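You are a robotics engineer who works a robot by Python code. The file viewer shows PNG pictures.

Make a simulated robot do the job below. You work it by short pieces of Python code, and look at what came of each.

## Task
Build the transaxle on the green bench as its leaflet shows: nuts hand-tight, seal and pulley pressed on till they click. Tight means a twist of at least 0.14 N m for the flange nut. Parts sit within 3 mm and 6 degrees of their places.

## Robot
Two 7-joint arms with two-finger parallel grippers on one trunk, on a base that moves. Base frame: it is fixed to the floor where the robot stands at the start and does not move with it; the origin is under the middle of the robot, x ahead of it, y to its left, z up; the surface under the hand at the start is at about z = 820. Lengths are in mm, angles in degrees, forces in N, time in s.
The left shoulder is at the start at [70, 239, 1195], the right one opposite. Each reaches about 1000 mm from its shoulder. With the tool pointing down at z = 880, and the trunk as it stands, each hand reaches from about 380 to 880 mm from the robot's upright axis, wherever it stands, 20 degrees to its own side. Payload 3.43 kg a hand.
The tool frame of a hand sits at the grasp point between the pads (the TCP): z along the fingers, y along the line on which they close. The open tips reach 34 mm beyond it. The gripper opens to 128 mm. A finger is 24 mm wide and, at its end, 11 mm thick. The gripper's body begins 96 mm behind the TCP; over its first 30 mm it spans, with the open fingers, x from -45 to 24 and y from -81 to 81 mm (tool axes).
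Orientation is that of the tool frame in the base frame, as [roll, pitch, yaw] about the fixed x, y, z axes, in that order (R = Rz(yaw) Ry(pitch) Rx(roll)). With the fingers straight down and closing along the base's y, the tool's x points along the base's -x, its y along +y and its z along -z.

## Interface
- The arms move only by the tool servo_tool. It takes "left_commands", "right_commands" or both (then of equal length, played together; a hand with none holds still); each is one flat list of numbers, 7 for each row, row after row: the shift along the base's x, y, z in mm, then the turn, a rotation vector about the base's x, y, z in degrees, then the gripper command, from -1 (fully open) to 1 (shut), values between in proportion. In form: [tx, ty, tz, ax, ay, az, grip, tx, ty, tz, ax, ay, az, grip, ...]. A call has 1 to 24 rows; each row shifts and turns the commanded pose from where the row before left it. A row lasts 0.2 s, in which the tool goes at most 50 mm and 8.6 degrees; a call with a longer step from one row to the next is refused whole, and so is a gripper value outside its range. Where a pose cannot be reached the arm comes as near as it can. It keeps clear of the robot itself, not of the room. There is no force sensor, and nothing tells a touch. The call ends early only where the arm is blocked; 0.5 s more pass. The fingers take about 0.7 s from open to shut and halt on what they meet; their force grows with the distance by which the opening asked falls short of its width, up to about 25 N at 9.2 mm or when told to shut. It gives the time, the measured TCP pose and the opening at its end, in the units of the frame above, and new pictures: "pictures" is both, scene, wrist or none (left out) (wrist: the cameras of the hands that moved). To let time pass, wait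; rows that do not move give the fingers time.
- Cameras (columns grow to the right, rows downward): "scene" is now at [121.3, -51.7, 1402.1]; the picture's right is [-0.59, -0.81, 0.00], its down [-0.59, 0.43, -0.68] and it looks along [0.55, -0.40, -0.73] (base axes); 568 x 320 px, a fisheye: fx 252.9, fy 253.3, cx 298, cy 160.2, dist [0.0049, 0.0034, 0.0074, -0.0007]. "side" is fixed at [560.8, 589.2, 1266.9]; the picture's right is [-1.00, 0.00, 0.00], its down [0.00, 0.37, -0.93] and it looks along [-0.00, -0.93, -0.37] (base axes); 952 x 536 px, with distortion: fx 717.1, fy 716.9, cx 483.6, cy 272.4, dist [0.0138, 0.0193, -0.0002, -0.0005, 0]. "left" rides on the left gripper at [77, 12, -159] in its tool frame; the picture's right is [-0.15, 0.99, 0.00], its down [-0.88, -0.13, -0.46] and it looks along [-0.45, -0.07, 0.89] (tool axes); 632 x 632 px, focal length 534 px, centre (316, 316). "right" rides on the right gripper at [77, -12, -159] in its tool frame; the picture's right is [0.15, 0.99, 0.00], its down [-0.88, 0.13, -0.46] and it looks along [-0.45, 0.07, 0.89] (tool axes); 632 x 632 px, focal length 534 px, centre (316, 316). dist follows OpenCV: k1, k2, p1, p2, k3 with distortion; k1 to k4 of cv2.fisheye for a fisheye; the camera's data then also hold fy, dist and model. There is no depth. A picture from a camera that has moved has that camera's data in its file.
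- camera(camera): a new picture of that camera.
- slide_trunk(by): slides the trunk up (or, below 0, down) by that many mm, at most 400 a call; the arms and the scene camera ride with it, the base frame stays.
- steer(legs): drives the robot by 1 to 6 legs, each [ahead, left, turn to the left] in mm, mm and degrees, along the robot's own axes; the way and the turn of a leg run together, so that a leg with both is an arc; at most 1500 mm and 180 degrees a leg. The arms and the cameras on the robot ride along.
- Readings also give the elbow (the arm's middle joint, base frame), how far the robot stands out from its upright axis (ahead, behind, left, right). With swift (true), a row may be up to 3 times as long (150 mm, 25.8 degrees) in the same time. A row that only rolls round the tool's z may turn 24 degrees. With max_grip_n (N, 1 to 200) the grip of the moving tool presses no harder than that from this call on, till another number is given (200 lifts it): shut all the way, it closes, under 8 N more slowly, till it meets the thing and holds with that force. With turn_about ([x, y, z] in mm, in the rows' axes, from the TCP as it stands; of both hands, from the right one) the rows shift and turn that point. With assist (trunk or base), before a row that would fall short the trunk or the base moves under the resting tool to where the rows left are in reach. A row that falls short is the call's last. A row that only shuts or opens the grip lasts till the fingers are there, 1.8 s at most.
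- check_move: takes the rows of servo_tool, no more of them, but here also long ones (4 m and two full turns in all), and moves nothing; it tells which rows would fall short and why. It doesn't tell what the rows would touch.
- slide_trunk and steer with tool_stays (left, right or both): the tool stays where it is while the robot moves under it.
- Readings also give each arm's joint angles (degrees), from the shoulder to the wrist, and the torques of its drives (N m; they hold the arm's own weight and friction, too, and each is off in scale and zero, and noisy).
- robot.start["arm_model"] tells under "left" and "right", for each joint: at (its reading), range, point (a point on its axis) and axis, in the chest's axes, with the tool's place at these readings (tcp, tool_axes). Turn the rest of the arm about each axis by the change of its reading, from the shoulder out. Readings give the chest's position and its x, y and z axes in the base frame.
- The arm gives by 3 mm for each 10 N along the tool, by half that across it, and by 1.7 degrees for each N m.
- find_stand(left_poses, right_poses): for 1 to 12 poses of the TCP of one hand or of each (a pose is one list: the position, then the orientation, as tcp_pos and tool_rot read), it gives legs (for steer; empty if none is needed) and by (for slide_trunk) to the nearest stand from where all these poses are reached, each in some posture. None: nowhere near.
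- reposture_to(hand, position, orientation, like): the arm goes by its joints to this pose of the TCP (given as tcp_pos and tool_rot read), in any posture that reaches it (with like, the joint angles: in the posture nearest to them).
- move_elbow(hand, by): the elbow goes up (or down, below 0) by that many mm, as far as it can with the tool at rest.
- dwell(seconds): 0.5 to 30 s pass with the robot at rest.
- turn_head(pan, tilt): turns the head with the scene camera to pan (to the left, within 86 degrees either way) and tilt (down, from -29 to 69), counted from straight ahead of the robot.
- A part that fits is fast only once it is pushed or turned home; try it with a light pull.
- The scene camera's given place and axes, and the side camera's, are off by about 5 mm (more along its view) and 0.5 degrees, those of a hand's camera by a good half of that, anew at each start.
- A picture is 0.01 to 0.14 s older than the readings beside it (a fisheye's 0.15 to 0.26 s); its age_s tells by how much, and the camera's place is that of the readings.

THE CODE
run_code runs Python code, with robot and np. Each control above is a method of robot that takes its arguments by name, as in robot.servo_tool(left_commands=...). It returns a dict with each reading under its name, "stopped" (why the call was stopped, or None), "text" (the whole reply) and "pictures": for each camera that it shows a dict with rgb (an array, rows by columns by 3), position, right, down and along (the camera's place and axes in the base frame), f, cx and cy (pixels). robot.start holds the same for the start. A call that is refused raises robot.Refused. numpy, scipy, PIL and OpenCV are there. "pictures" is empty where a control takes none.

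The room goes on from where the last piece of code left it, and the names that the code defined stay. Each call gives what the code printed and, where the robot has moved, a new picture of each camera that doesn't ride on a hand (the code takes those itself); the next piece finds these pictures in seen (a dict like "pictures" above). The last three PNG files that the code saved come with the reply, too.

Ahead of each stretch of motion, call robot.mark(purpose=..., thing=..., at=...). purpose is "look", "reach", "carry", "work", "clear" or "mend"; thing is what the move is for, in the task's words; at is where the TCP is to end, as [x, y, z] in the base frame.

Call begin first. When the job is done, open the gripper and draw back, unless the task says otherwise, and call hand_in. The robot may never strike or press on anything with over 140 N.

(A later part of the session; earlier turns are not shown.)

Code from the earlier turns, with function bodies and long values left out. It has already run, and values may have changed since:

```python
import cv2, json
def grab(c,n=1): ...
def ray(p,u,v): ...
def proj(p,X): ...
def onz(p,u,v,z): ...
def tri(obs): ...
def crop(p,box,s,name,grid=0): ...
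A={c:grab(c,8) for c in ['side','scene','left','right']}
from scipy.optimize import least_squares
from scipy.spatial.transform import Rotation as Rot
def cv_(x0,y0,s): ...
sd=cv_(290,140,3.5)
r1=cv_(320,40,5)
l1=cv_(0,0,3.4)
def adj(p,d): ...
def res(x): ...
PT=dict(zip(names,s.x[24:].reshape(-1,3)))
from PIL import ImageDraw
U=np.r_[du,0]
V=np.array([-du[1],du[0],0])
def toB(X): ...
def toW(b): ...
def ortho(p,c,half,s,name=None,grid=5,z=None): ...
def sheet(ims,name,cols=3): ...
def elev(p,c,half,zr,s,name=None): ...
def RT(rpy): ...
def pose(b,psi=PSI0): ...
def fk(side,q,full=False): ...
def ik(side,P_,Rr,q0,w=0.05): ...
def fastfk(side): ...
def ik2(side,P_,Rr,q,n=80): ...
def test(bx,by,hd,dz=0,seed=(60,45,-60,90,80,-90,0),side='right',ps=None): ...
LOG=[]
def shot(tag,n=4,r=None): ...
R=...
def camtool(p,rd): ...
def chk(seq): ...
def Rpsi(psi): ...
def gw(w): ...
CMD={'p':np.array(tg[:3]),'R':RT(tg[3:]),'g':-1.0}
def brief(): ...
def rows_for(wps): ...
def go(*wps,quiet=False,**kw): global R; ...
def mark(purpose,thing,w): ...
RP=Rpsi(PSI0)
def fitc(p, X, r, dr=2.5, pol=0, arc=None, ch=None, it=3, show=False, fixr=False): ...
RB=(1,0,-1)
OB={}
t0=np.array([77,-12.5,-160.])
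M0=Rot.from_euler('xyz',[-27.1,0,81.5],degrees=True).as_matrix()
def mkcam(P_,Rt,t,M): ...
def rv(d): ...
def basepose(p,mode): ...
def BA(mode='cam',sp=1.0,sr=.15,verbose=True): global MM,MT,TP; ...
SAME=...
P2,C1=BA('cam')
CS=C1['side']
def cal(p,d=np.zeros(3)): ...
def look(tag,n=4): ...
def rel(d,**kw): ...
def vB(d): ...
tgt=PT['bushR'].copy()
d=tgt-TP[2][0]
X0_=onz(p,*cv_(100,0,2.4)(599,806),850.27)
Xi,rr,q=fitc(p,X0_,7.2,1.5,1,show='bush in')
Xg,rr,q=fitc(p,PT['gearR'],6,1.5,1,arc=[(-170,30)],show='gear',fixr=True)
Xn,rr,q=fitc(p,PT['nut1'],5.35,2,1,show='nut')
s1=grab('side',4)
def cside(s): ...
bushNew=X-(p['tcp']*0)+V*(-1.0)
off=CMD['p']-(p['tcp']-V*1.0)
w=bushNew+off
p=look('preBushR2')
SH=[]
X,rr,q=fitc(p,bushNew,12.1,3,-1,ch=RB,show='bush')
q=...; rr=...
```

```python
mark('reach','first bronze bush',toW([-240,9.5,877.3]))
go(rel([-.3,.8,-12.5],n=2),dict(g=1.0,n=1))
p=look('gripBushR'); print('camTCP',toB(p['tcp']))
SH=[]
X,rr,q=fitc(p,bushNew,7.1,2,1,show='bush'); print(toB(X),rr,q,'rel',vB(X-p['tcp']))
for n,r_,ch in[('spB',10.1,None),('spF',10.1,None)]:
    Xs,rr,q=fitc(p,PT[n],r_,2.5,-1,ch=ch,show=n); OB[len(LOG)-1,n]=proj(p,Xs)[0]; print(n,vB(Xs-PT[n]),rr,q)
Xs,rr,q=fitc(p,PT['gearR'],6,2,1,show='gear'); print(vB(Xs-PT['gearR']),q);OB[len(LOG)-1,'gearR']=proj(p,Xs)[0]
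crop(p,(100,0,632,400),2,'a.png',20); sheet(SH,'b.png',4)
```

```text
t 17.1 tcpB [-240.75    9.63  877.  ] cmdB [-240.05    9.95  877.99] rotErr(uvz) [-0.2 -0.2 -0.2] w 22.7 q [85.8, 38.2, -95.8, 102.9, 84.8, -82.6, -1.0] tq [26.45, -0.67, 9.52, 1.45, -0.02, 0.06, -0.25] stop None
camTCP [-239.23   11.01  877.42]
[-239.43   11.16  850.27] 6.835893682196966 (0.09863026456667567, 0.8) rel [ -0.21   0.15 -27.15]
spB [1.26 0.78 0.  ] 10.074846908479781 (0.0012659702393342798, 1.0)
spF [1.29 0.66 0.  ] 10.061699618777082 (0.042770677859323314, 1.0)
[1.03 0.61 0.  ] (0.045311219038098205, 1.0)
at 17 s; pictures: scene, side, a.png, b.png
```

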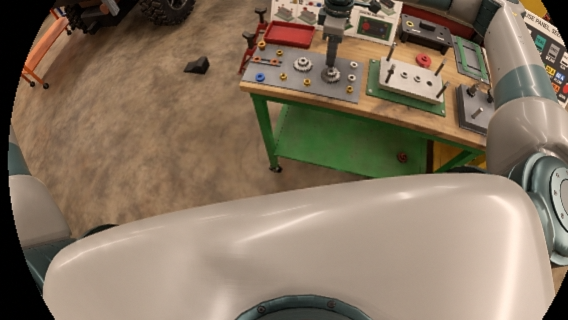

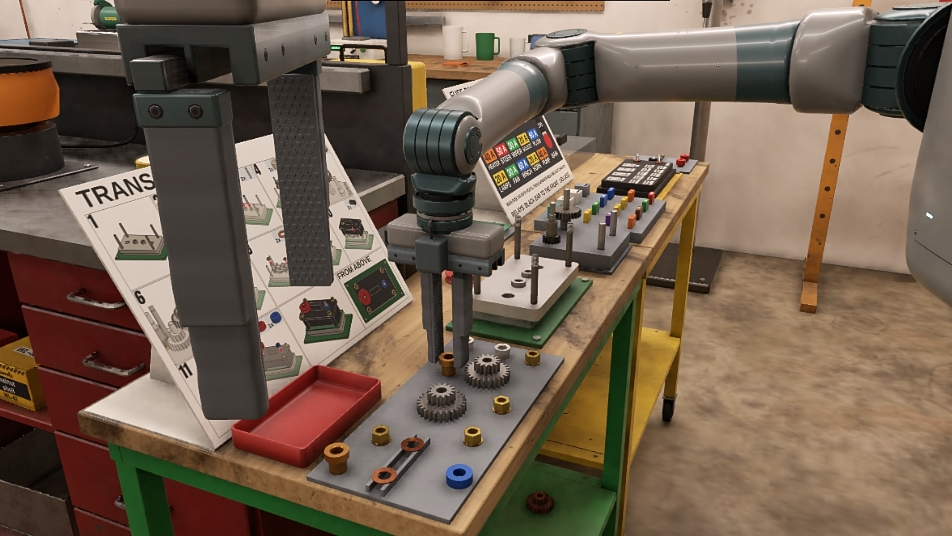

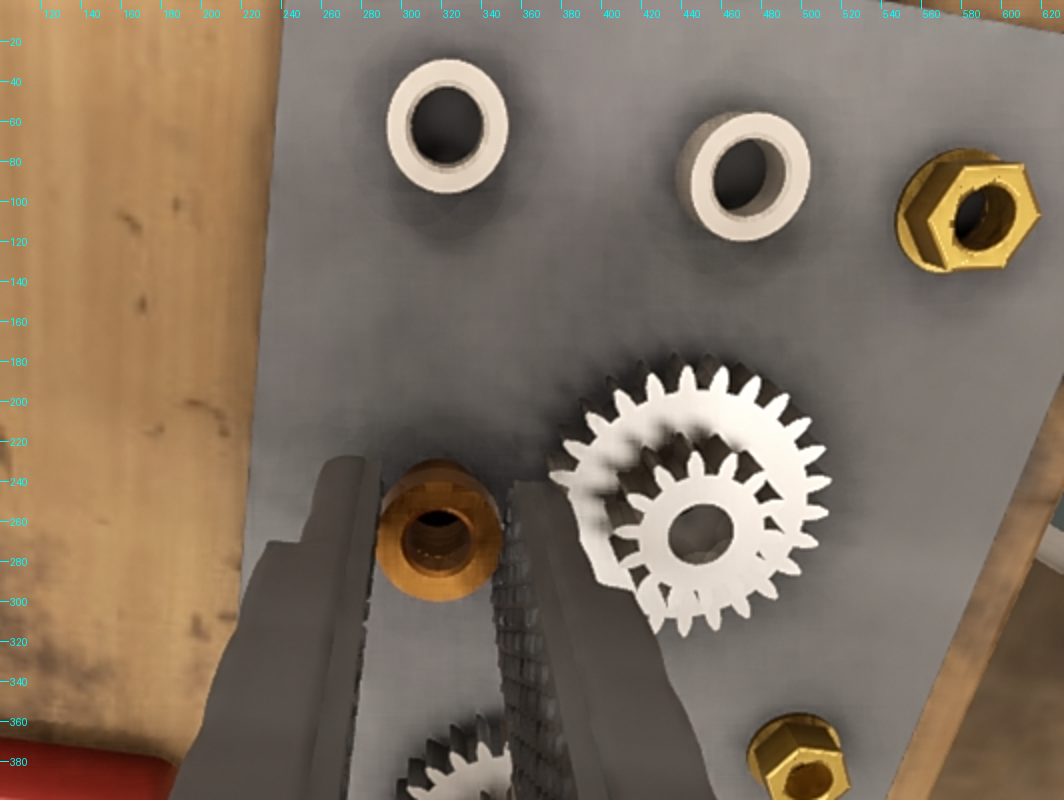

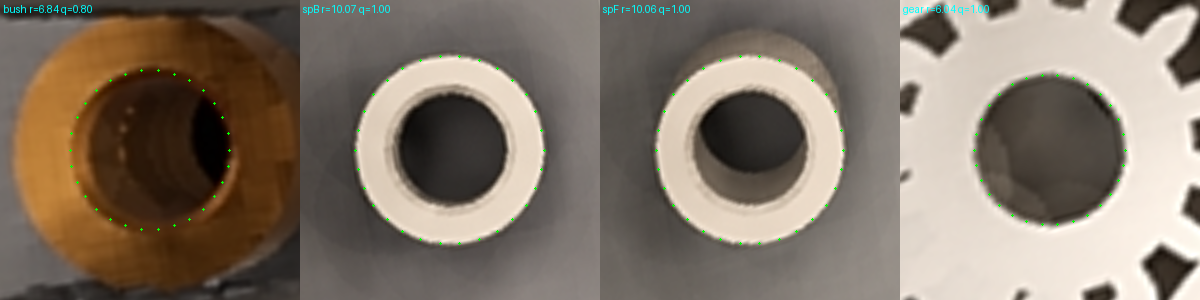

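```python
PT['bushR_new']=bushNew
h=toB(PT['H4'])
mark('carry','first bronze bush',toW([h[0],h[1],899]))
go(rel([0,0,45]),dict(p=toW([-205,6,975])),dict(p=toW([-130,2,1002])),dict(p=toW([0,h[1],1002])),dict(p=toW([h[0]-8,h[1],992])),dict(p=toW([h[0],h[1],972])))
p=look('overH4'); print('camTCP',toB(p['tcp']))
SH=[]
X,rr,q=fitc(p,PT['H4'],9.7,2.5,1,show='H4'); print(vB(X-PT['H4']),rr,q)
Xb,rr,q=fitc(p,p['tcp']+[0,0,-27.3],12.05,2,0,ch=RB,arc=[(130,230)],fixr=True,show='bush'); print('bush rel',vB(Xb-p['tcp']),rr,q)
Xb,rr,q=fitc(p,p['tcp']+[0,0,-27.3],7.1,1.2,1,fixr=True,show='bush'); print('bush rel',vB(Xb-p['tcp']),rr,q)
crop(p,(0,0,632,450),2.4,'a.png',20); sheet(SH,'b.png',4)
```

```text
t 20.6 tcpB [ 57.17  -0.59 971.4 ] cmdB [ 56.3    0.66 972.  ] rotErr(uvz) [-0.2 -0.1 -0.2] w 22.7 q [91.6, 78.2, -89.4, 118.9, 91.2, -91.7, -25.4] tq [16.14, -1.17, 8.61, 0.33, 0.02, 0.18, -0.03] stop None
camTCP [ 56.98   0.58 971.92]
[0.14 0.96 0.  ] 9.512988367556133 (0.12749488454327373, 0.6777777777777778)
bush rel [  0.01   0.24 -27.3 ] 12.05 (0.050262838129553344, 1.0)
bush rel [  0.1    0.04 -27.3 ] 7.1 (0.05120290520298587, 0.8777777777777778)
at 21 s; pictures: scene, side, a.png, b.png
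```

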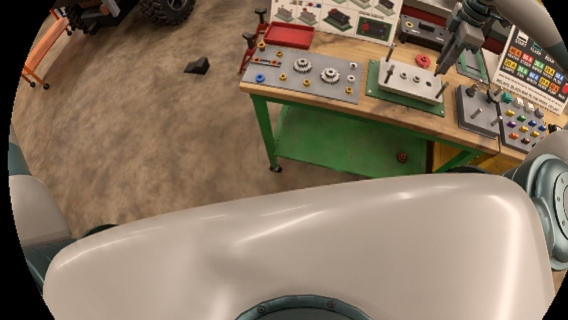

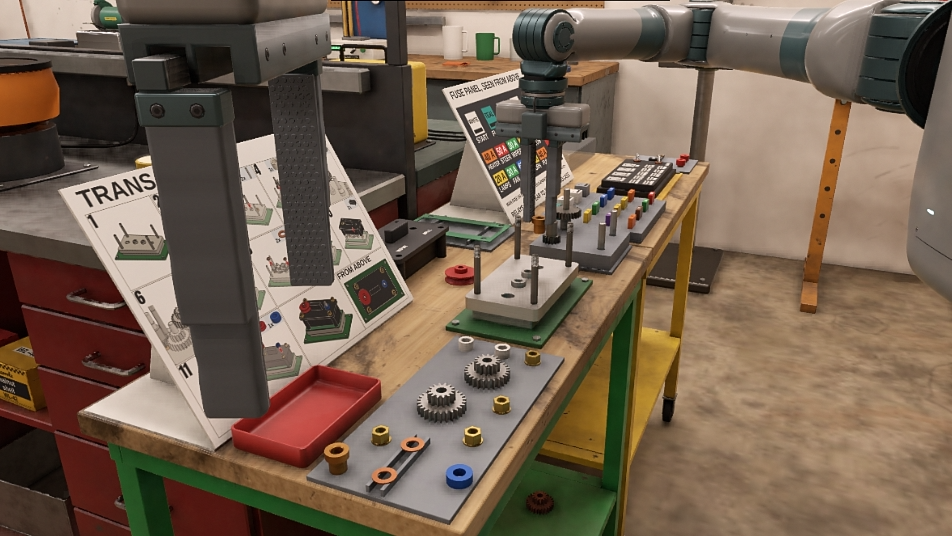

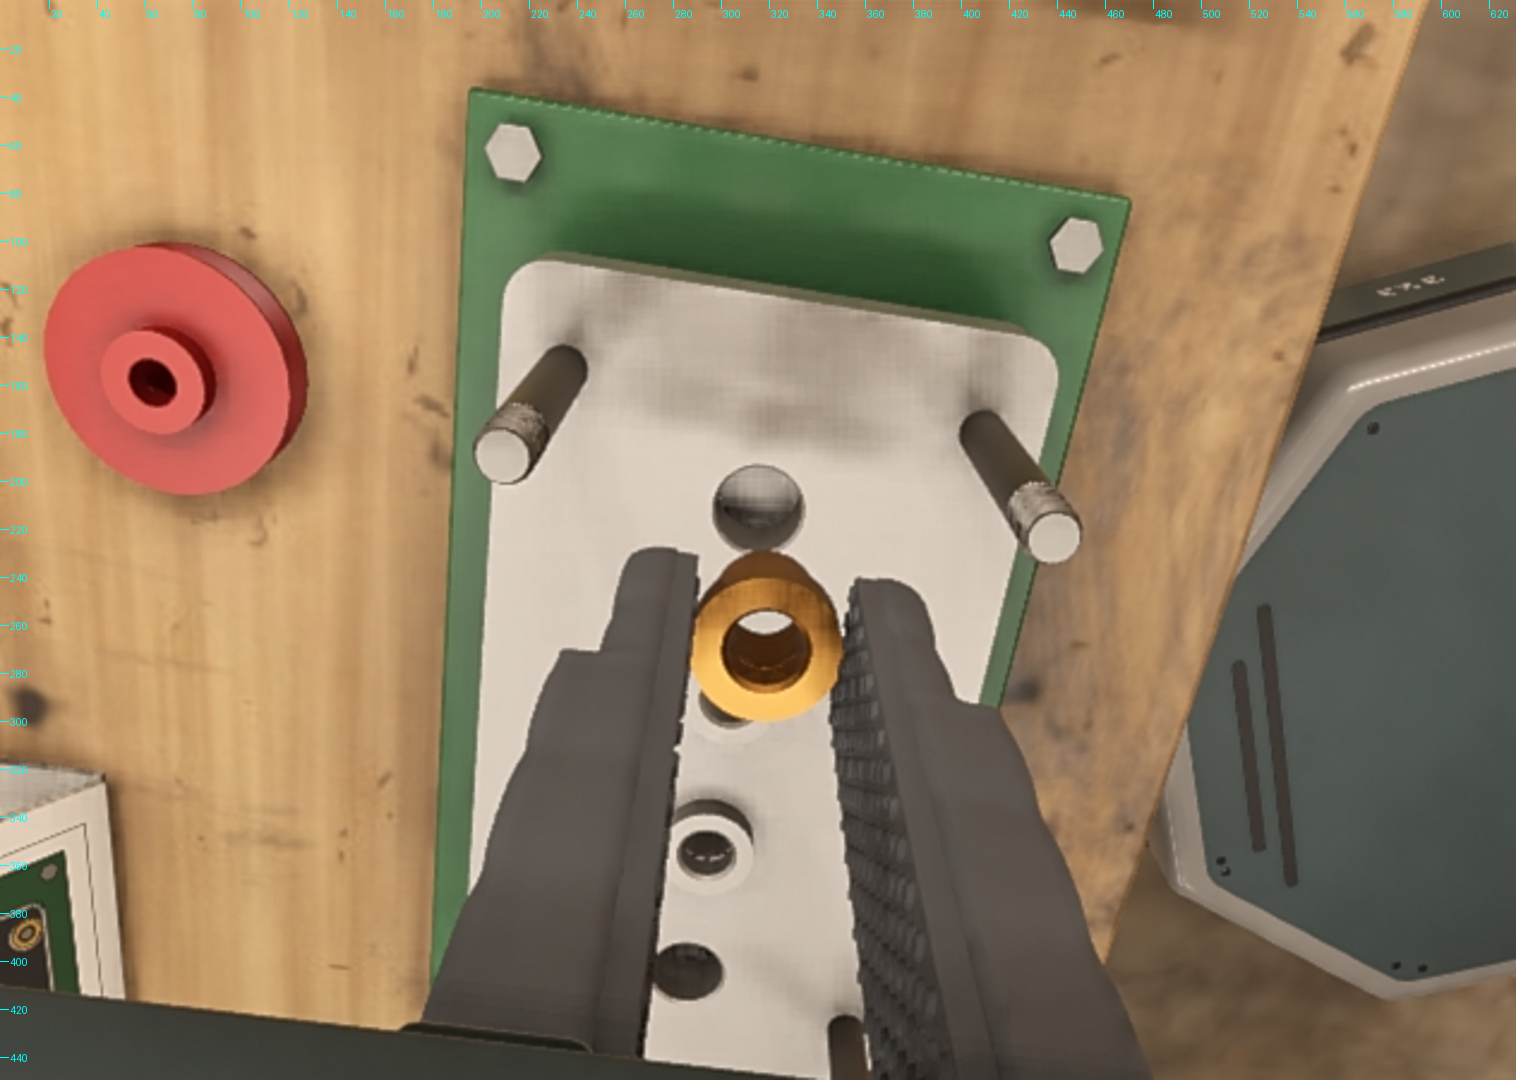

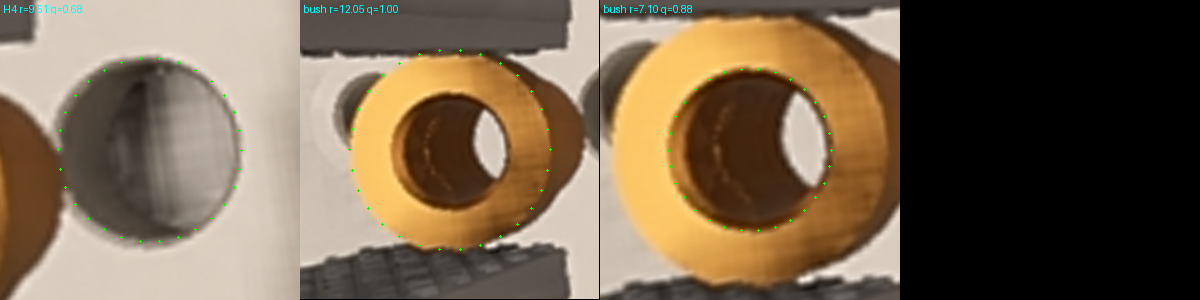

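```python
cmds={1:toW([25,0,1040]),2:toW([-214.75,23.5,925]),3:toW([-213.45,25.39,879.29]),4:toW([-239.75,9.15,890.49]),5:toW([-240.05,9.95,877.99]),6:CMD['p'].copy()}
for i,c_ in cmds.items(): LOG[i]['cmd']=c_;LOG[i]['cmdR']=RP
def shot(tag,n=4,r=None):
    p=grab('right',n); p['tag']=tag; p['rd']={k:v for k,v in R.items() if k not in('pictures','text')}; p['cmd']=CMD['p'].copy(); p['cmdR']=CMD['R'].copy(); LOG.append(p); return p
def basepose(p,mode='cam'):
    Pt,Rt_=np.array(p['rd']['right_tcp_pos']),RT(p['rd']['right_tool_rot'])
    if mode=='tcp': return Pt,Rt_
    W=np.array([p['right'],p['down'],p['along']]).T; Rc=Rot.from_matrix(W@M0.T).as_matrix(); Pc=p['position']-Rc@t0
    if mode=='camonly': return Pc,Rc
    return (Pt+Pc)/2,Rot.from_matrix([Rc,Rt_]).mean().as_matrix()
def hexc(p,X,show=False):
    s_=10;h=11
    im=np.array(ortho(p,X,h,s_,grid=0)).astype(float)
    m=(im[...,0]>im[...,1]*.97)&(im.mean(2)>.85*np.percentile(im.mean(2)[80:140,80:140],50))
    n,lab=cv2.connectedComponents(m.astype(np.uint8)); l=lab[110,110]
    if l==0: return X,0,(1,0)
    m=lab==l; yy,xx=np.nonzero(m); a=m.sum()/s_**2
    X=X+U*((xx.mean()+.5)/s_-h)+V*(h-(yy.mean()+.5)/s_)
    if show:
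        im=ortho(p,X,h,150/h,grid=50); ImageDraw.Draw(im).text((3,3),f'{show} a={a:.0f}',fill=(0,255,255)); SH.append(im)
    return X,a,(0,1. if 85<a<125 else 0)
LM={'H1':(9.6,1,None),'H4':(9.6,1,None),'B2':(6.4,1,None),'B3':(6.4,1,None),'pulley':(5.05,1,None),'spB':(10.08,-1,None),'spF':(10.08,-1,None),
'studFR':(4.05,-1,None),'studBR':(4.05,-1,None),'studFL':(4.05,-1,None),'studBL':(4.05,-1,None),'gearR':(6.02,1,None),'gearL':(6.02,1,None),'bushL':(12.08,-1,RB),
'nut1':(5.35,1,None),'nut2':(5.35,1,None),'nut3':(5.35,1,None),'nut4':(5.35,1,None),'seal':(13,-1,(-1,0,1)),'wash1':(12,-1,RB),'wash2':(12,-1,RB)}
def meas(p,names,i=None,add=True,minq=.6):
    i=len(LOG)-1 if i is None else i; out={}
    for n in names:
        if n.startswith('bolt'): X,rr,q=hexc(p,PT[n],show=n)
        else:
            r_,pol,ch=LM[n]; X,rr,q=fitc(p,PT[n],r_,2.2,pol,ch=ch,show=n)
            if abs(rr-r_)>.45: q=(q[0],0)
        ok=q[1]>=minq; print('  ',n,vB(X-PT[n])[:2],round(rr,2),round(q[1],2),'' if ok else 'REJ')
        if ok:
            out[n]=proj(p,X)[0]
            if add: OB[i,n]=out[n]
    return out
PT['boltBR']=toW([115.5,61.3,832.2]); SAME[7].append('boltBR'); OB[0,'boltBR']=np.array(r1(155,807))
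SH=[]
meas(p,['H4','H1','B2','pulley','studFR','studBR','boltFR','boltBR'])
meas(cal(LOG[0]),['boltFR','boltBR'],0); meas(cal(LOG[1]),['boltFR'],1)
sheet(SH,'b.png',6)
P2,C1=BA('cam',.6,.08); PT.update(P2); CS=C1['side']
for i in TP:
    if 'cmd' in LOG[i]: print(i,'true-cmd',vB(TP[i][0]-LOG[i]['cmd']),vB(np.degrees(Rot.from_matrix(TP[i][1]@LOG[i]['cmdR'].T).as_rotvec())))
for n in ['H1','B2','B3','H4','studFL','studBL','studFR','studBR']: print(n,toB(PT[n]))
```

```text
H4 [0.13 0.96] 9.51 0.68 
   H1 [-0.04  0.76] 9.03 0 REJ
   B2 [-0.04  0.72] 6.24 0.74 
   pulley [0.15 0.71] 5.13 1.0 
   studFR [-0.27  0.62] 3.99 1.0 
   studBR [-0.42  0.59] 3.99 0.98 
   boltFR [-0.    0.94] 86.71 1.0 
   boltBR [0.23 0.75] 86.4 1.0 
   boltFR [-0.19 -0.16] 84.84 0 REJ
   boltBR [-0.05 -0.36] 83.64 0 REJ
   boltFR [-0.45  0.65] 86.85 1.0 
cam cost 50.3 mount [-1.37 -0.09  1.83 -0.06 -0.14  0.04  2.54 -0.26]
[[-3.77 -2.32  3.82 -0.11 -0.05 -0.12]
 [-2.27  3.24 12.69  0.03  0.47 -0.01]
 [ 1.37 -3.26 -1.39 -0.08 -0.04 -0.21]]
0 start [ 0.14 -0.12 -0.31 -0.02 -0.02 -0.01] true-reading(B) [-0.05  0.56 -0.41]
1 overH [-0.67 -0.05  0.36 -0.06  0.04  0.02] true-reading(B) [ 0.79 -0.37  0.92]
2 preBushR [ 0.72  0.51  0.03  0.01 -0.02  0.02] true-reading(B) [-1.05  0.88  0.15]
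3 atBushR [-1.04  0.1   0.01  0.    0.   -0.  ] true-reading(B) [ 0.48 -0.8   0.36]
4 preBushR2 [ 0.68 -0.67 -0.07 -0.01 -0.01  0.02] true-reading(B) [ 0.85  1.04 -0.97]
5 gripBushR [ 0.02  0.24 -0.13  0.   -0.   -0.01] true-reading(B) [0.54 0.61 0.08]
6 overH4 [-0.12  0.05  0.12  0.05  0.01  0.  ] true-reading(B) [-0.09  0.46  0.38]
1 true-cmd [-0.12  0.03  0.42] [ 0.17 -0.11 -0.25]
2 true-cmd [-0.26 -1.12 -1.95] [-0.07 -0.06 -0.21]
3 true-cmd [-0.22 -0.3  -0.83] [-0.13 -0.14 -0.22]
4 true-cmd [ 0.58 -0.89 -0.46] [-0.08 -0.18 -0.21]
5 true-cmd [-0.16  0.29 -0.91] [-0.2  -0.22 -0.23]
6 true-cmd [ 0.78 -0.8  -0.22] [-0.2  -0.04 -0.21]
H1 [-65.51   1.52 863.78]
B2 [-25.27   1.3  871.09]
B3 [ 15.23   1.18 871.07]
H4 [ 56.34   0.78 863.73]
studFL [-77.08 -41.47 935.7 ]
studBL [-76.02  44.63 935.8 ]
studFR [ 78.88 -42.6  935.75]
studBR [ 79.57  43.58 935.89]
at 21 s; pictures: b.png
```

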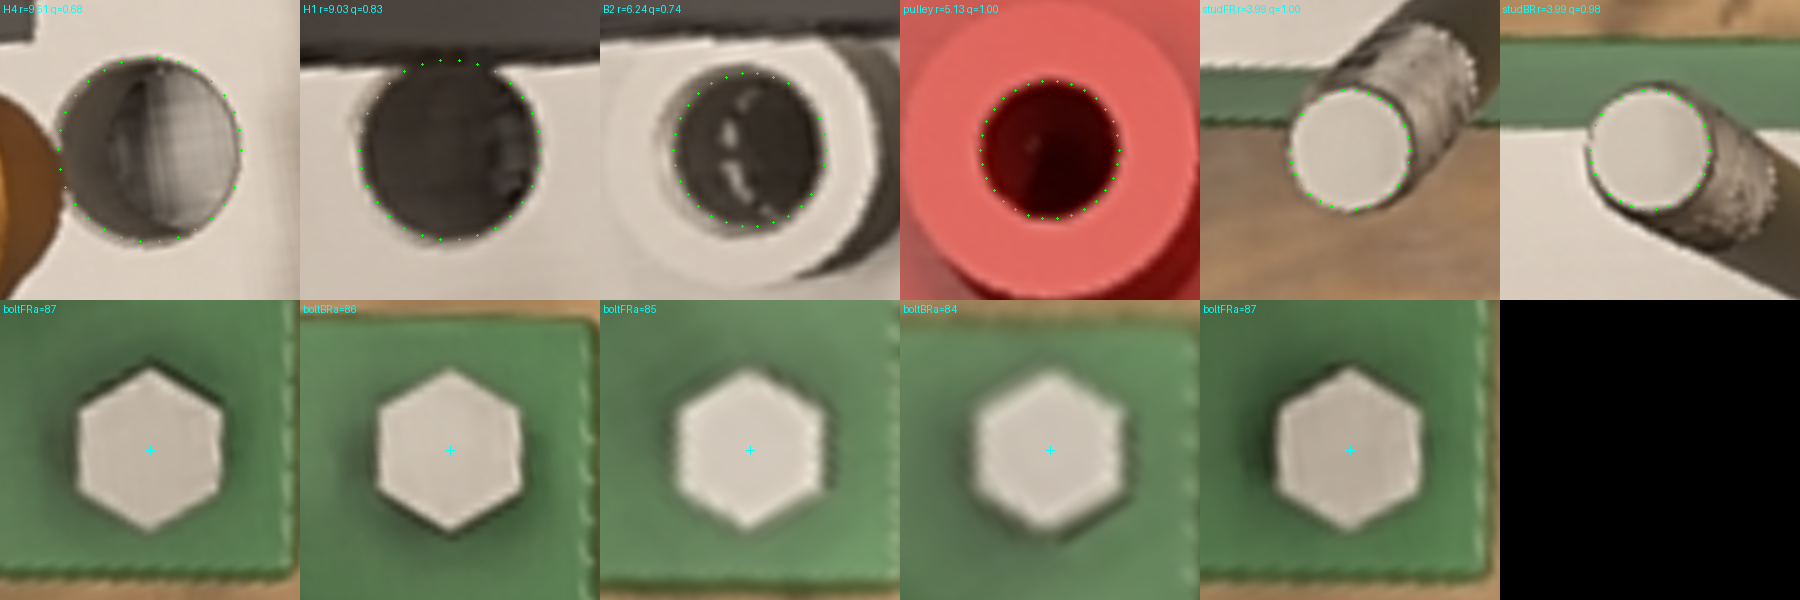

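```python
def hexc(p,X,show=False):
    s_=10;h=11
    im=np.array(ortho(p,X,h,s_,grid=0)).astype(float)
    m=(im[...,0]>im[...,1]*.97)&(im.mean(2)>.85*np.percentile(im.mean(2)[80:140,80:140],50))
    n,lab=cv2.connectedComponents(m.astype(np.uint8)); l=lab[110,110]
    if l==0: return X,0,(1,0)
    m=lab==l; yy,xx=np.nonzero(m); a=m.sum()/s_**2
    X=X+U*((xx.mean()+.5)/s_-h)+V*(h-(yy.mean()+.5)/s_)
    if show:
        im=ortho(p,X,h,150/h,grid=50); ImageDraw.Draw(im).text((3,3),f'{show} a={a:.0f}',fill=(0,255,255)); SH.append(im)
    return X,a,(0,1. if 80<a<95 else 0)
def inview(p,X,m=14):
    u,v=proj(p,X)[0]; return m<u<632-m and m<v<405+u*.11-m
def pnp(p,obs):
    P_,Rt=basepose(p); ns=list(obs); X=np.array([PT[n] for n in ns]); uv=np.array([obs[n] for n in ns])
    f=lambda d:np.r_[d[:3]/.6,d[3:]/.06,((proj(mkcam(P_+d[:3],rv(d[3:])@Rt,MT,MM),X)-uv)/.35).ravel()]
    s=least_squares(f,np.zeros(6),loss='soft_l1'); d=s.x
    q=dict(p); q['Rt']=rv(d[3:])@Rt; q['tcp']=P_+d[:3]; q.update(mkcam(q['tcp'],q['Rt'],MT,MM))
    print('  pnp n',len(ns),'rms px',round(float(np.std(s.fun[6:])*.35),2),'tcp',toB(q['tcp']),'true-cmd',vB(q['tcp']-p['cmd']),'tilt',vB(q['Rt'][:,2])[:2]*57.3)
    return q
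def loc(tag,names,n=4):
    global SH
    p=look(tag,n); SH=[]
    obs=meas(p,[k for k in names if inview(p,PT[k])])
    return pnp(p,obs) if obs else p
def held(p,depth,r,pol=1,ch=None,arc=None,dr=1.8,fixr=False,name='held'):
    X,rr,q=fitc(p,p['tcp']+p['Rt'][:,2]*depth,r,dr,pol,ch=ch,arc=arc,fixr=fixr,show=name); t=p['Rt'].T@(X-p['tcp'])
    print('  held',name,'tool xyz',t,'r',round(rr,2),'q',round(q[1],2)); return t
def aim(p,tip_tool,target):
    e=np.array(target)-(p['tcp']+p['Rt']@np.array(tip_tool)); print('  target-tip',vB(e)); return vB(e)
HOUS=['studFR','studBR','boltFR','boltBR','pulley']
H4=PT['H4']-U*.25; H1=PT['H1']-U*.25; B2=PT['B2']-U*.3; B3=PT['B3']-U*.3
e=aim(pnp(LOG[6],{n:uv for (i,n),uv in OB.items() if i==6}),[0,-.2,53],H4)
go(rel([e[0]*.7,e[1]*.7,-51],step=26))
p=loc('hovH4',HOUS+['B2']); t=held(p,27.3,12.05,0,RB,[(130,230)],fixr=True); e=aim(p,[t[0],t[1],53],H4)
crop(p,(0,0,632,450),2,'a.png',20)
```

```text
pnp n 7 rms px 0.11 tcp [ 57.06  -0.15 971.77] true-cmd [ 0.76 -0.81 -0.23] tilt [ 0.06 -0.19]
  target-tip [ -1.02   0.9  -55.04]
t 21.6 tcpB [ 54.01   0.64 921.1 ] cmdB [ 55.58   1.29 921.  ] rotErr(uvz) [-0.2 -0.1 -0.2] w 22.7 q [89.7, 77.6, -95.5, 118.4, 87.1, -84.9, -25.2] tq [15.23, -0.56, 8.07, 1.54, -0.12, 0.3, -0.15] stop None
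   studFR [-0.4  -0.67] 3.99 0.91 
   studBR [-0.51 -0.54] 3.94 0.83 
   boltFR [-0.2  -0.52] 87.27 1.0 
   boltBR [-0.25 -0.39] 87.08 1.0 
   pulley [-0.32 -0.44] 5.14 1.0 
   B2 [-0.61 -0.66] 6.16 0.87 
  pnp n 6 rms px 0.15 tcp [ 54.94   0.99 921.09] true-cmd [-0.64 -0.3   0.09] tilt [ 0.01 -0.21]
  held held tool xyz [ 0.02 -0.11 27.3 ] r 12.05 q 1.0
  target-tip [ 1.12 -0.13 -4.37]
at 22 s; pictures: scene, side, a.png
```

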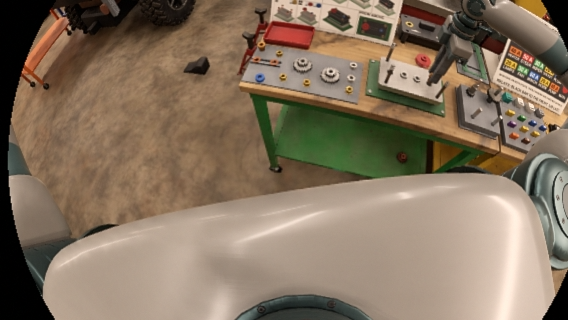

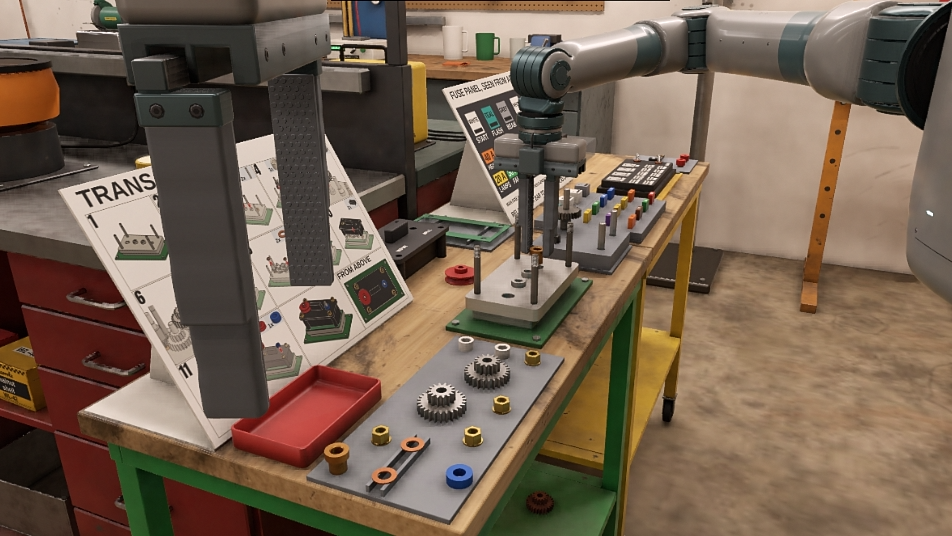

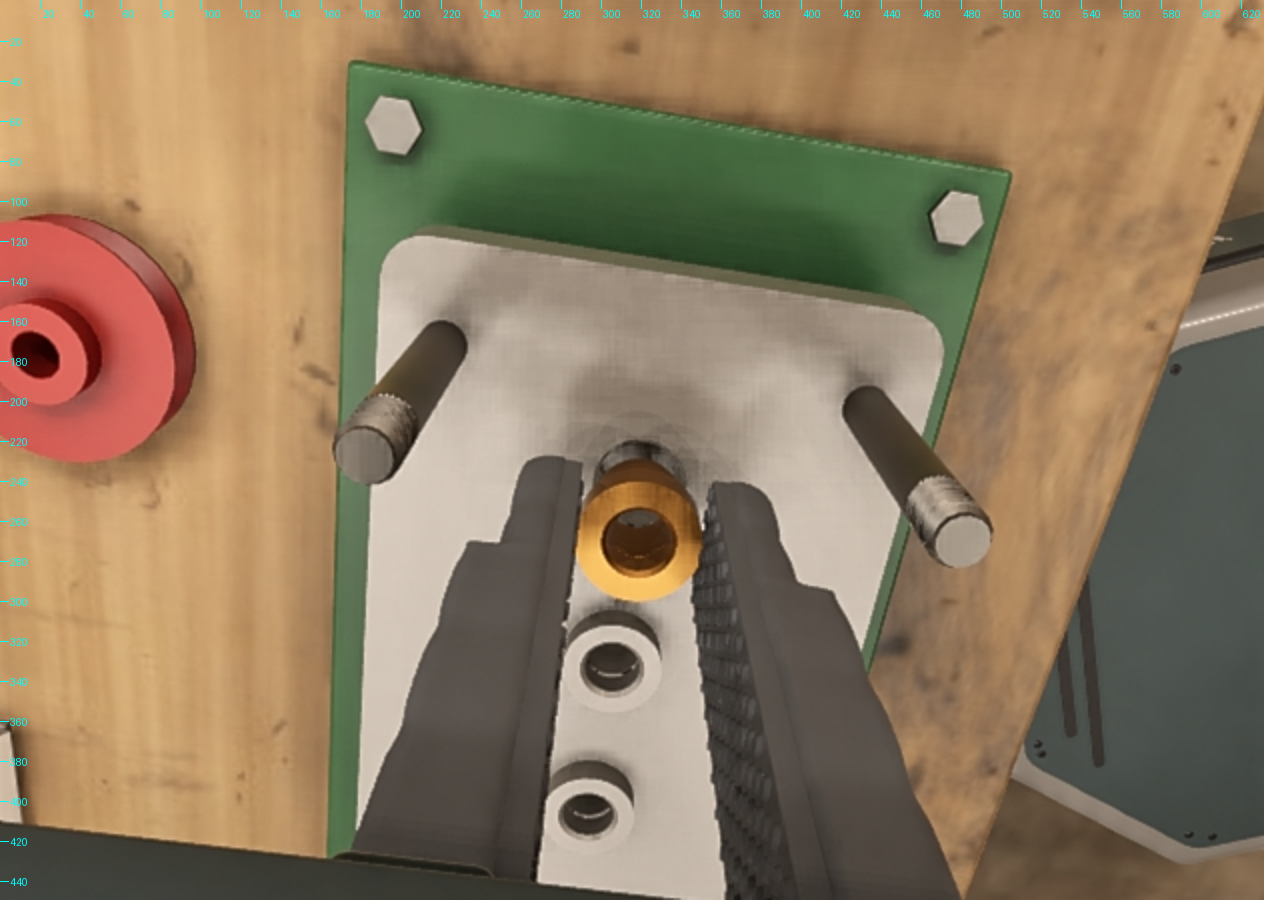

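```python
HOUS=['studFR','studBR','boltFR','boltBR','pulley']
go(rel([1.1,-.1,-2.5]),rel([1.1,-.1,-9],n=2))
p=loc('inH4',HOUS+['B2','B3']); t=held(p,27.3,12.05,0,RB,[(130,230)],fixr=True); e=aim(p,[t[0],t[1],53],H4)
if e[2]>3.3 and abs(t[0])<.6:
    go(rel([0,0,-(17.7-e[2])-.5],n=3))
    p=loc('seatH4',HOUS+['B2','B3']); t=held(p,27.3,12.05,0,RB,[(130,230)],fixr=True); e=aim(p,[t[0],t[1],53],H4)
crop(p,(0,0,632,450),2,'a.png',20)
```

```text
t 22.6 tcpB [ 55.37   1.02 912.6 ] cmdB [ 56.68   1.19 912.  ] rotErr(uvz) [-0.2 -0.1 -0.1] w 22.7 q [88.8, 77.6, -95.8, 118.2, 86.5, -84.0, -25.4] tq [14.74, -0.9, 8.18, -0.3, -0.23, 0.42, -0.19] stop None
   studFR [0.45 0.38] 3.98 0.89 
   studBR [0.37 0.41] 3.9 0.74 
   boltFR [0.56 0.53] 87.07 1.0 
   boltBR [0.53 0.61] 86.85 1.0 
   B2 [0.22 0.35] 6.15 0.89 
   B3 [0.61 0.35] 6.33 0.77 
  pnp n 6 rms px 0.17 tcp [ 55.65   1.2  913.54] true-cmd [-1.03  0.01  1.54] tilt [ 0.01 -0.23]
  held held tool xyz [ 0.08 -0.08 27.3 ] r 12.05 q 1.0
  target-tip [ 0.35 -0.29  3.19]
at 23 s; pictures: scene, side, a.png
```

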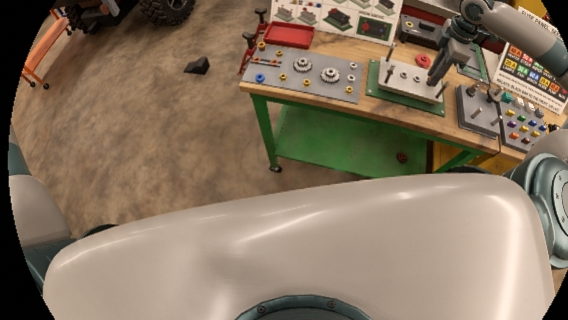

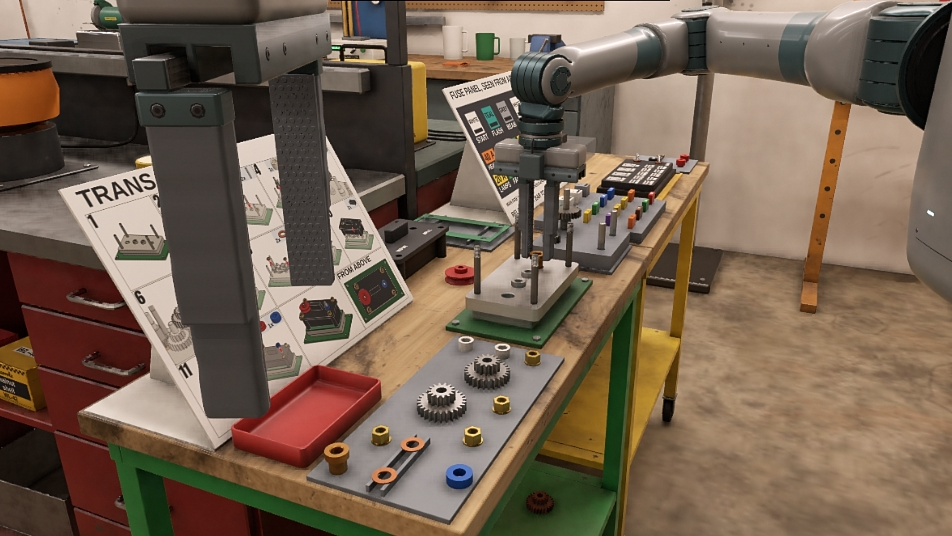

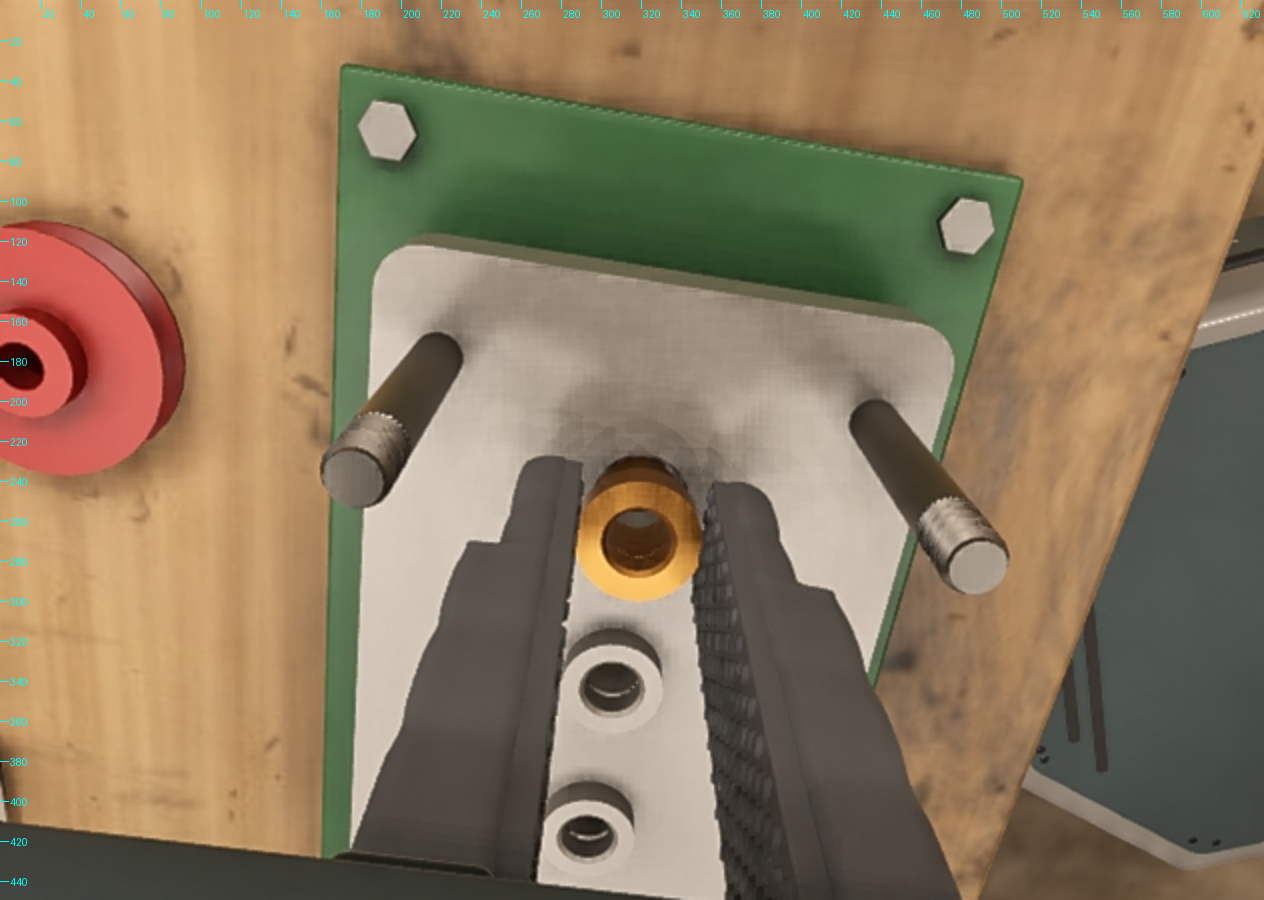

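```python
mark('work','first bronze bush',toW([56.2,.8,898.5]))
go(rel([0,-.1,-14.5],n=3))
p=loc('seatH4',HOUS+['B2','B3']); t=held(p,27.3,12.05,0,RB,[(130,230)],fixr=True); e=aim(p,[t[0],t[1],53],H4)
crop(p,(150,100,500,400),3,'a.png',20)
```

```text
t 23.6 tcpB [ 55.27   1.52 899.5 ] cmdB [ 56.68   1.09 897.5 ] rotErr(uvz) [-0.2 -0.1 -0.2] w 22.7 q [87.2, 77.4, -96.3, 118.0, 85.2, -82.3, -25.2] tq [14.61, -0.95, 7.95, 0.5, -0.07, 0.46, -0.17] stop None
   studFR [0.06 0.4 ] 3.97 0.73 
   studBR [0.08 0.53] 3.91 0.67 
   boltFR [0.33 0.5 ] 87.15 1.0 
   boltBR [0.42 0.65] 87.01 1.0 
   B3 [0.31 0.38] 6.24 0.78 
  pnp n 5 rms px 0.15 tcp [ 55.56   0.81 899.09] true-cmd [-1.12 -0.29  1.59] tilt [ 0.02 -0.24]
  held held tool xyz [ 0.08 -0.09 27.3 ] r 12.05 q 1.0
  target-tip [ 0.44  0.1  17.64]
at 24 s; pictures: scene, side, a.png
```

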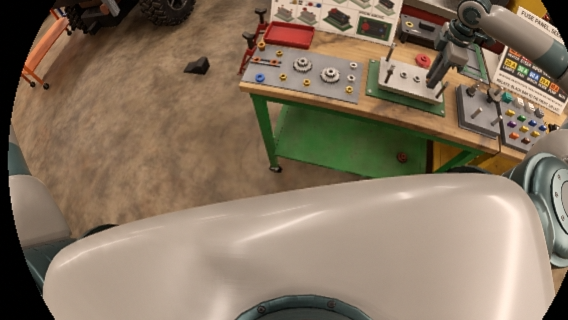

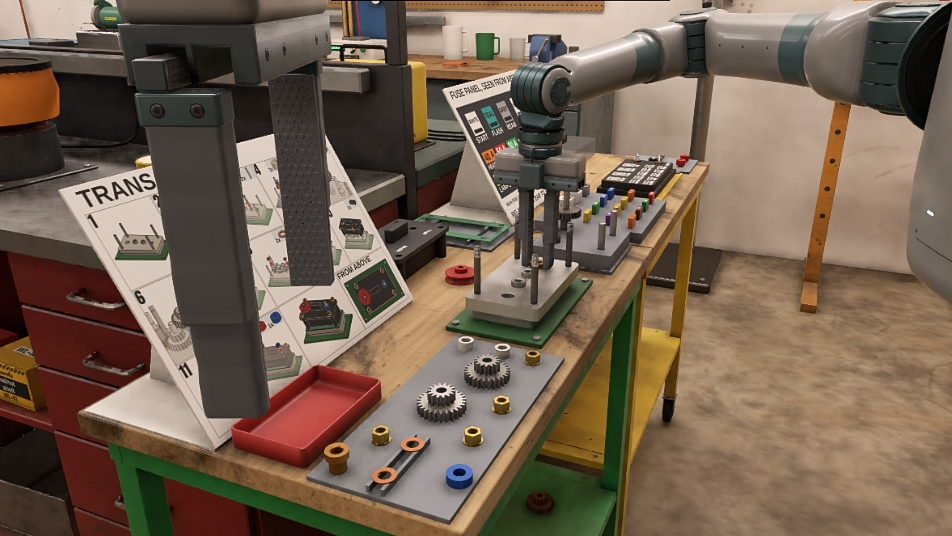

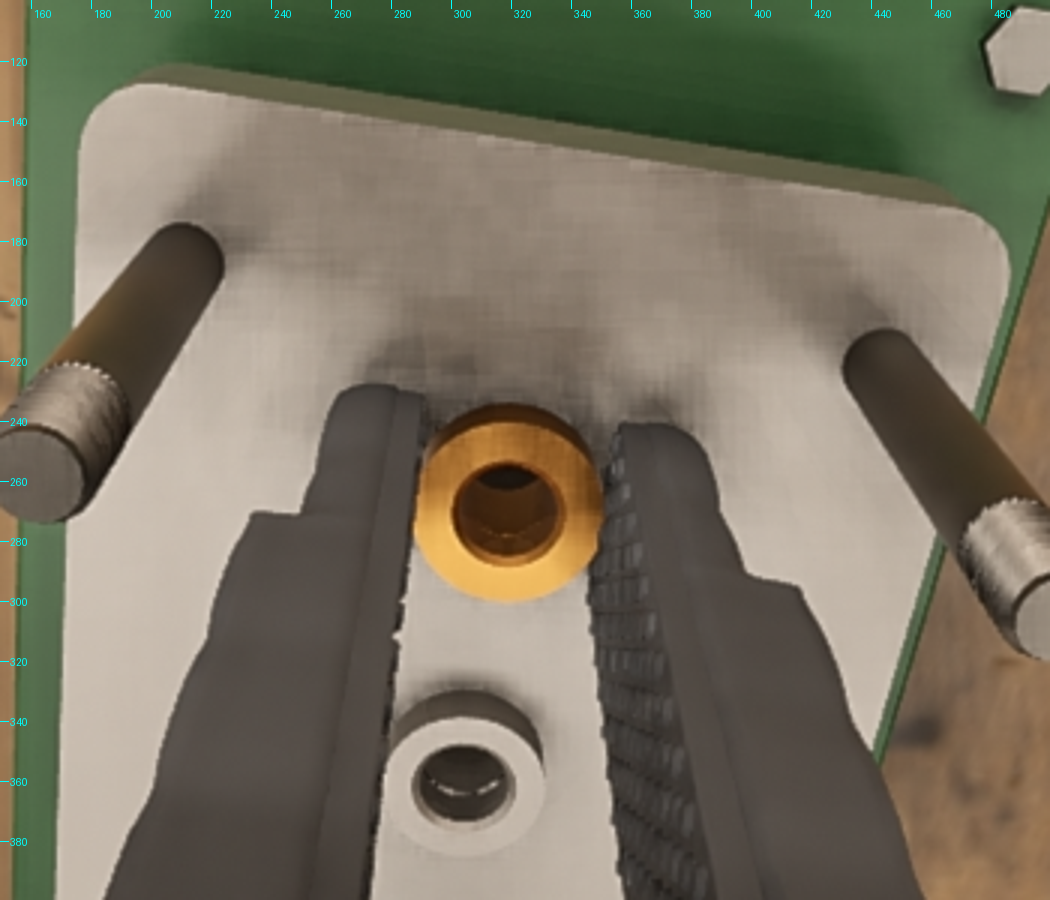

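```python
go(rel([0,0,-2.5]))
p=loc('seatH4b',HOUS+['B3']); t=held(p,27.3,12.05,0,RB,[(130,230)],fixr=True); e=aim(p,[t[0],t[1],53],H4)
mark('clear','first bronze bush',toW([56.5,1,1000]))
go(rel([0,0,2],g=gw(38)),rel([0,0,2]),rel([0,0,45]),dict(p=toW([45,1,985])))
p=loc('aboveH4',HOUS+['B2','B3','H1'])
X,rr,q=fitc(p,np.r_[H4[:2],871.2],12.08,2,-1,ch=RB,arc=[(70,290)],show='bush'); print(toB(X),rr,q)
X,rr,q=fitc(p,np.r_[H4[:2],871.2],7.1,1.3,1,show='bush'); print(toB(X),rr,q)
crop(p,(0,0,632,450),2,'a.png',20)
```

```text
t 24.0 tcpB [ 55.27   1.52 899.5 ] cmdB [ 56.68   1.09 895.  ] rotErr(uvz) [-0.2 -0.1 -0.2] w 22.7 q [87.1, 77.3, -96.3, 117.8, 85.2, -82.3, -25.3] tq [12.71, -0.32, 6.16, 0.54, -0.2, 0.49, -0.22] stop None
   studFR [0.03 0.38] 3.98 0.77 
   studBR [0.09 0.51] 3.9 0.68 
   boltFR [0.27 0.5 ] 87.56 1.0 
   boltBR [0.42 0.64] 86.84 1.0 
   B3 [0.3  0.38] 6.24 0.8 
  pnp n 5 rms px 0.17 tcp [ 55.54   0.82 899.08] true-cmd [-1.14 -0.28  4.08] tilt [ 0.03 -0.24]
  held held tool xyz [ 0.08 -0.09 27.3 ] r 12.05 q 1.0
  target-tip [ 0.45  0.09 17.65]
t 25.4 tcpB [ 42.25  -1.68 985.3 ] cmdB [ 45.   1. 985.] rotErr(uvz) [-0.2  0.  -0.2] w 38.1 q [93.7, 76.5, -89.5, 119.0, 92.8, -93.2, -23.6] tq [16.31, -1.68, 8.52, 0.54, -0.01, 0.16, -0.06] stop None
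   studFR [-0.16 -0.38] 3.91 1.0 
   studBR [-0.21 -0.56] 3.92 0.98 
   boltFR [-0.32 -0.32] 86.41 1.0 
   boltBR [-0.27 -0.43] 85.93 1.0 
   pulley [-0.11 -0.56] 5.13 1.0 
   B2 [-0.05 -0.39] 6.24 0.76 
   B3 [-0.04 -0.21] 6.4 0.74 
   H1 [-0.16 -0.32] 9.2 0.87 
  pnp n 8 rms px 0.14 tcp [ 43.55  -0.43 985.55] true-cmd [-1.45 -1.43  0.55] tilt [-0.04 -0.22]
[ 55.57   0.7  871.2 ] 12.008403184896515 (0.04890902321850987, 1.0)
[ 55.51   0.69 871.2 ] 7.055987510869009 (0.04932165043814907, 1.0)
at 25 s; pictures: scene, side, a.png
```

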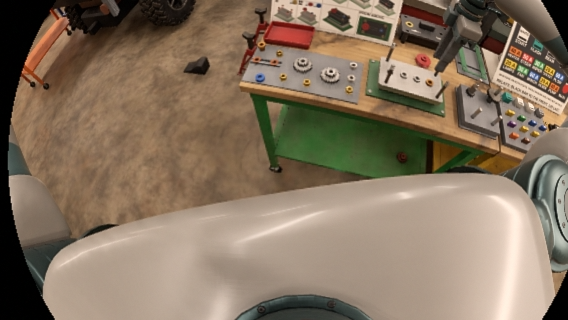

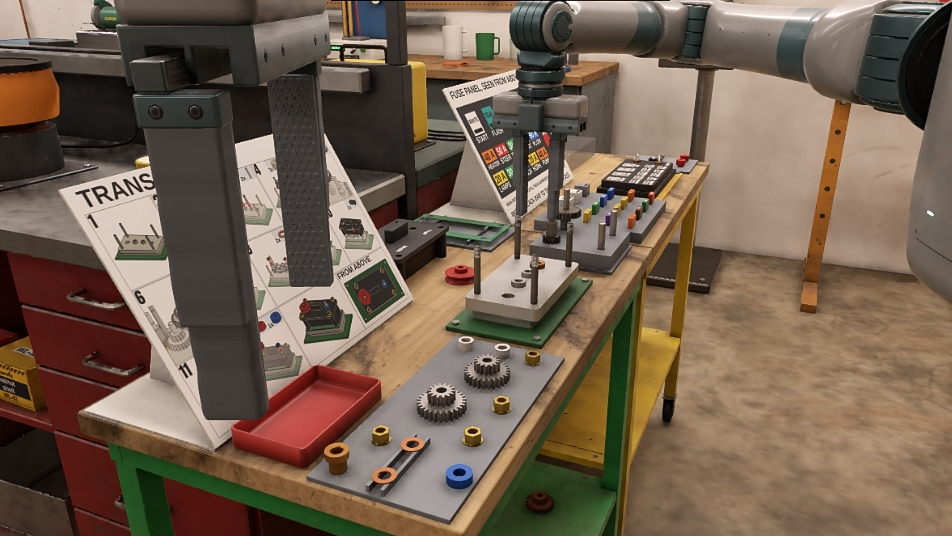

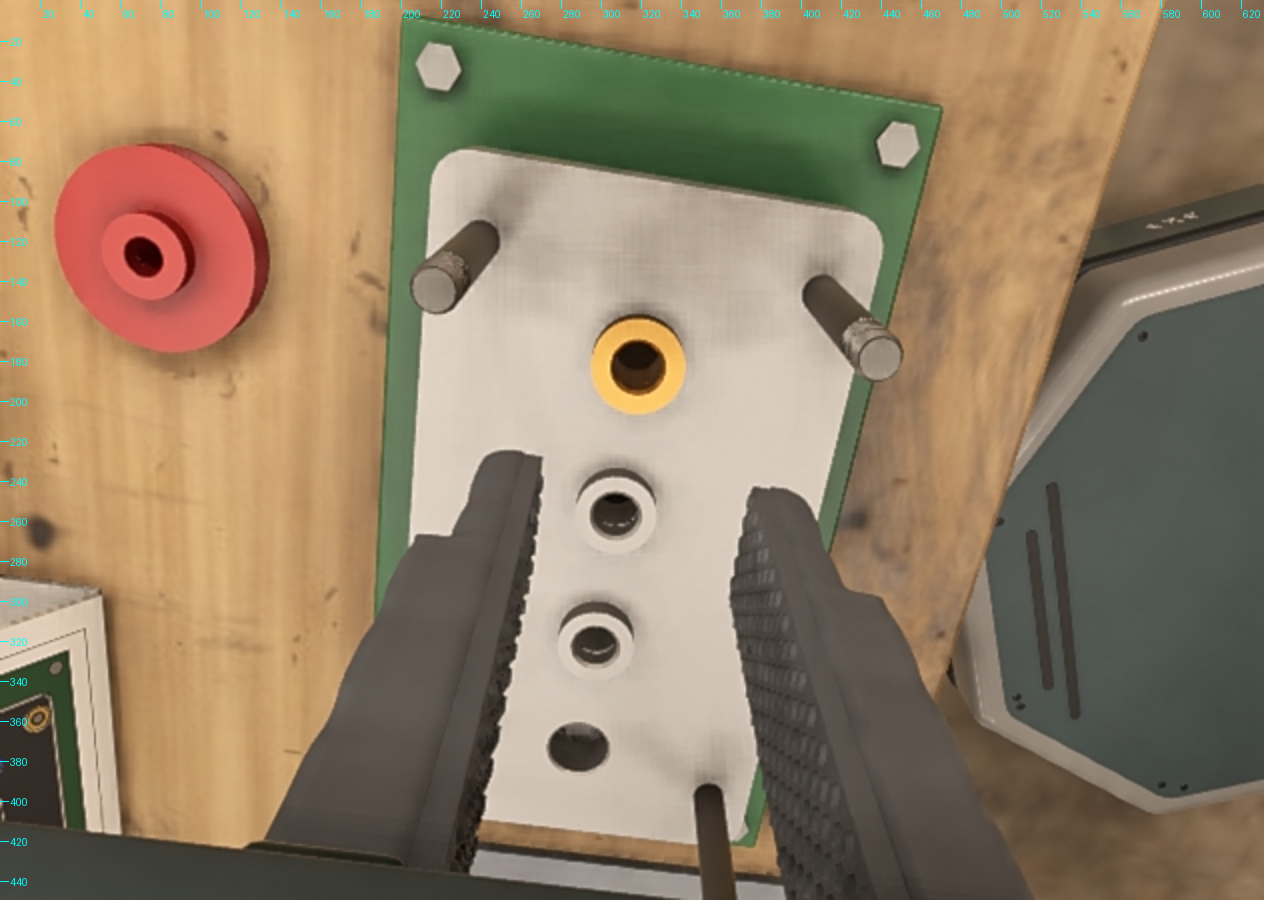

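```python
PT['bush4']=np.r_[X[:2],871.7]+U*.15; LM['bush4']=(7.08,1,None)
print('tray rim',toB(tri([(C1['left'],*l1(1425,1035)),(CS,*sd(47,1090))])[0]),toB(tri([(C1['left'],*l1(922,903)),(CS,*sd(312,843))])[0]))
b=toB(PT['bushL'])
mark('reach','second bronze bush',toW([b[0],b[1],877.5]))
go(dict(p=toW([0,2,1000]),g=gw(36)),dict(p=toW([-130,6,1000])),dict(p=toW([-400,22,945])),dict(p=toW([b[0]+6,b[1],920])),dict(p=toW([b[0],b[1],900])))
p=loc('preBushL',['bushL','nut4','wash1','wash2','nut3','seal'])
X,rr,q=fitc(p,PT['bushL'],12.08,2.2,-1,ch=RB,show='b'); e=aim(p,[0,0,27.3],X)
crop(p,(0,0,632,450),2,'a.png',20); sheet(SH,'b.png',6)
```

```text
tray rim [-459.65   63.8   842.54] [-315.51   62.52  845.03]
t 29.5 tcpB [-453.59   25.54  899.5 ] cmdB [-453.99   26.45  900.  ] rotErr(uvz) [-0.2  0.  -0.2] w 36.1 q [87.3, 9.3, -94.1, 68.9, 89.1, -84.6, -6.3] tq [31.52, 0.59, 8.09, 0.38, -0.21, 0.26, -0.15] stop None
   bushL [-0.51 -0.28] 11.83 0.93 
   nut4 [-0.75 -0.32] 5.38 0.81 
   wash1 [-0.47  0.06] 12.13 1.0 
   wash2 [-0.21 -0.23] 12.03 1.0 
   seal [-0.47  0.18] 12.93 0.78 
  pnp n 5 rms px 0.28 tcp [-452.57   26.77  899.24] true-cmd [ 1.41  0.33 -0.76] tilt [-0.08 -0.23]
  target-tip [ -1.47  -0.21 -21.49]
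at 29 s; pictures: scene, side, a.png, b.png
```

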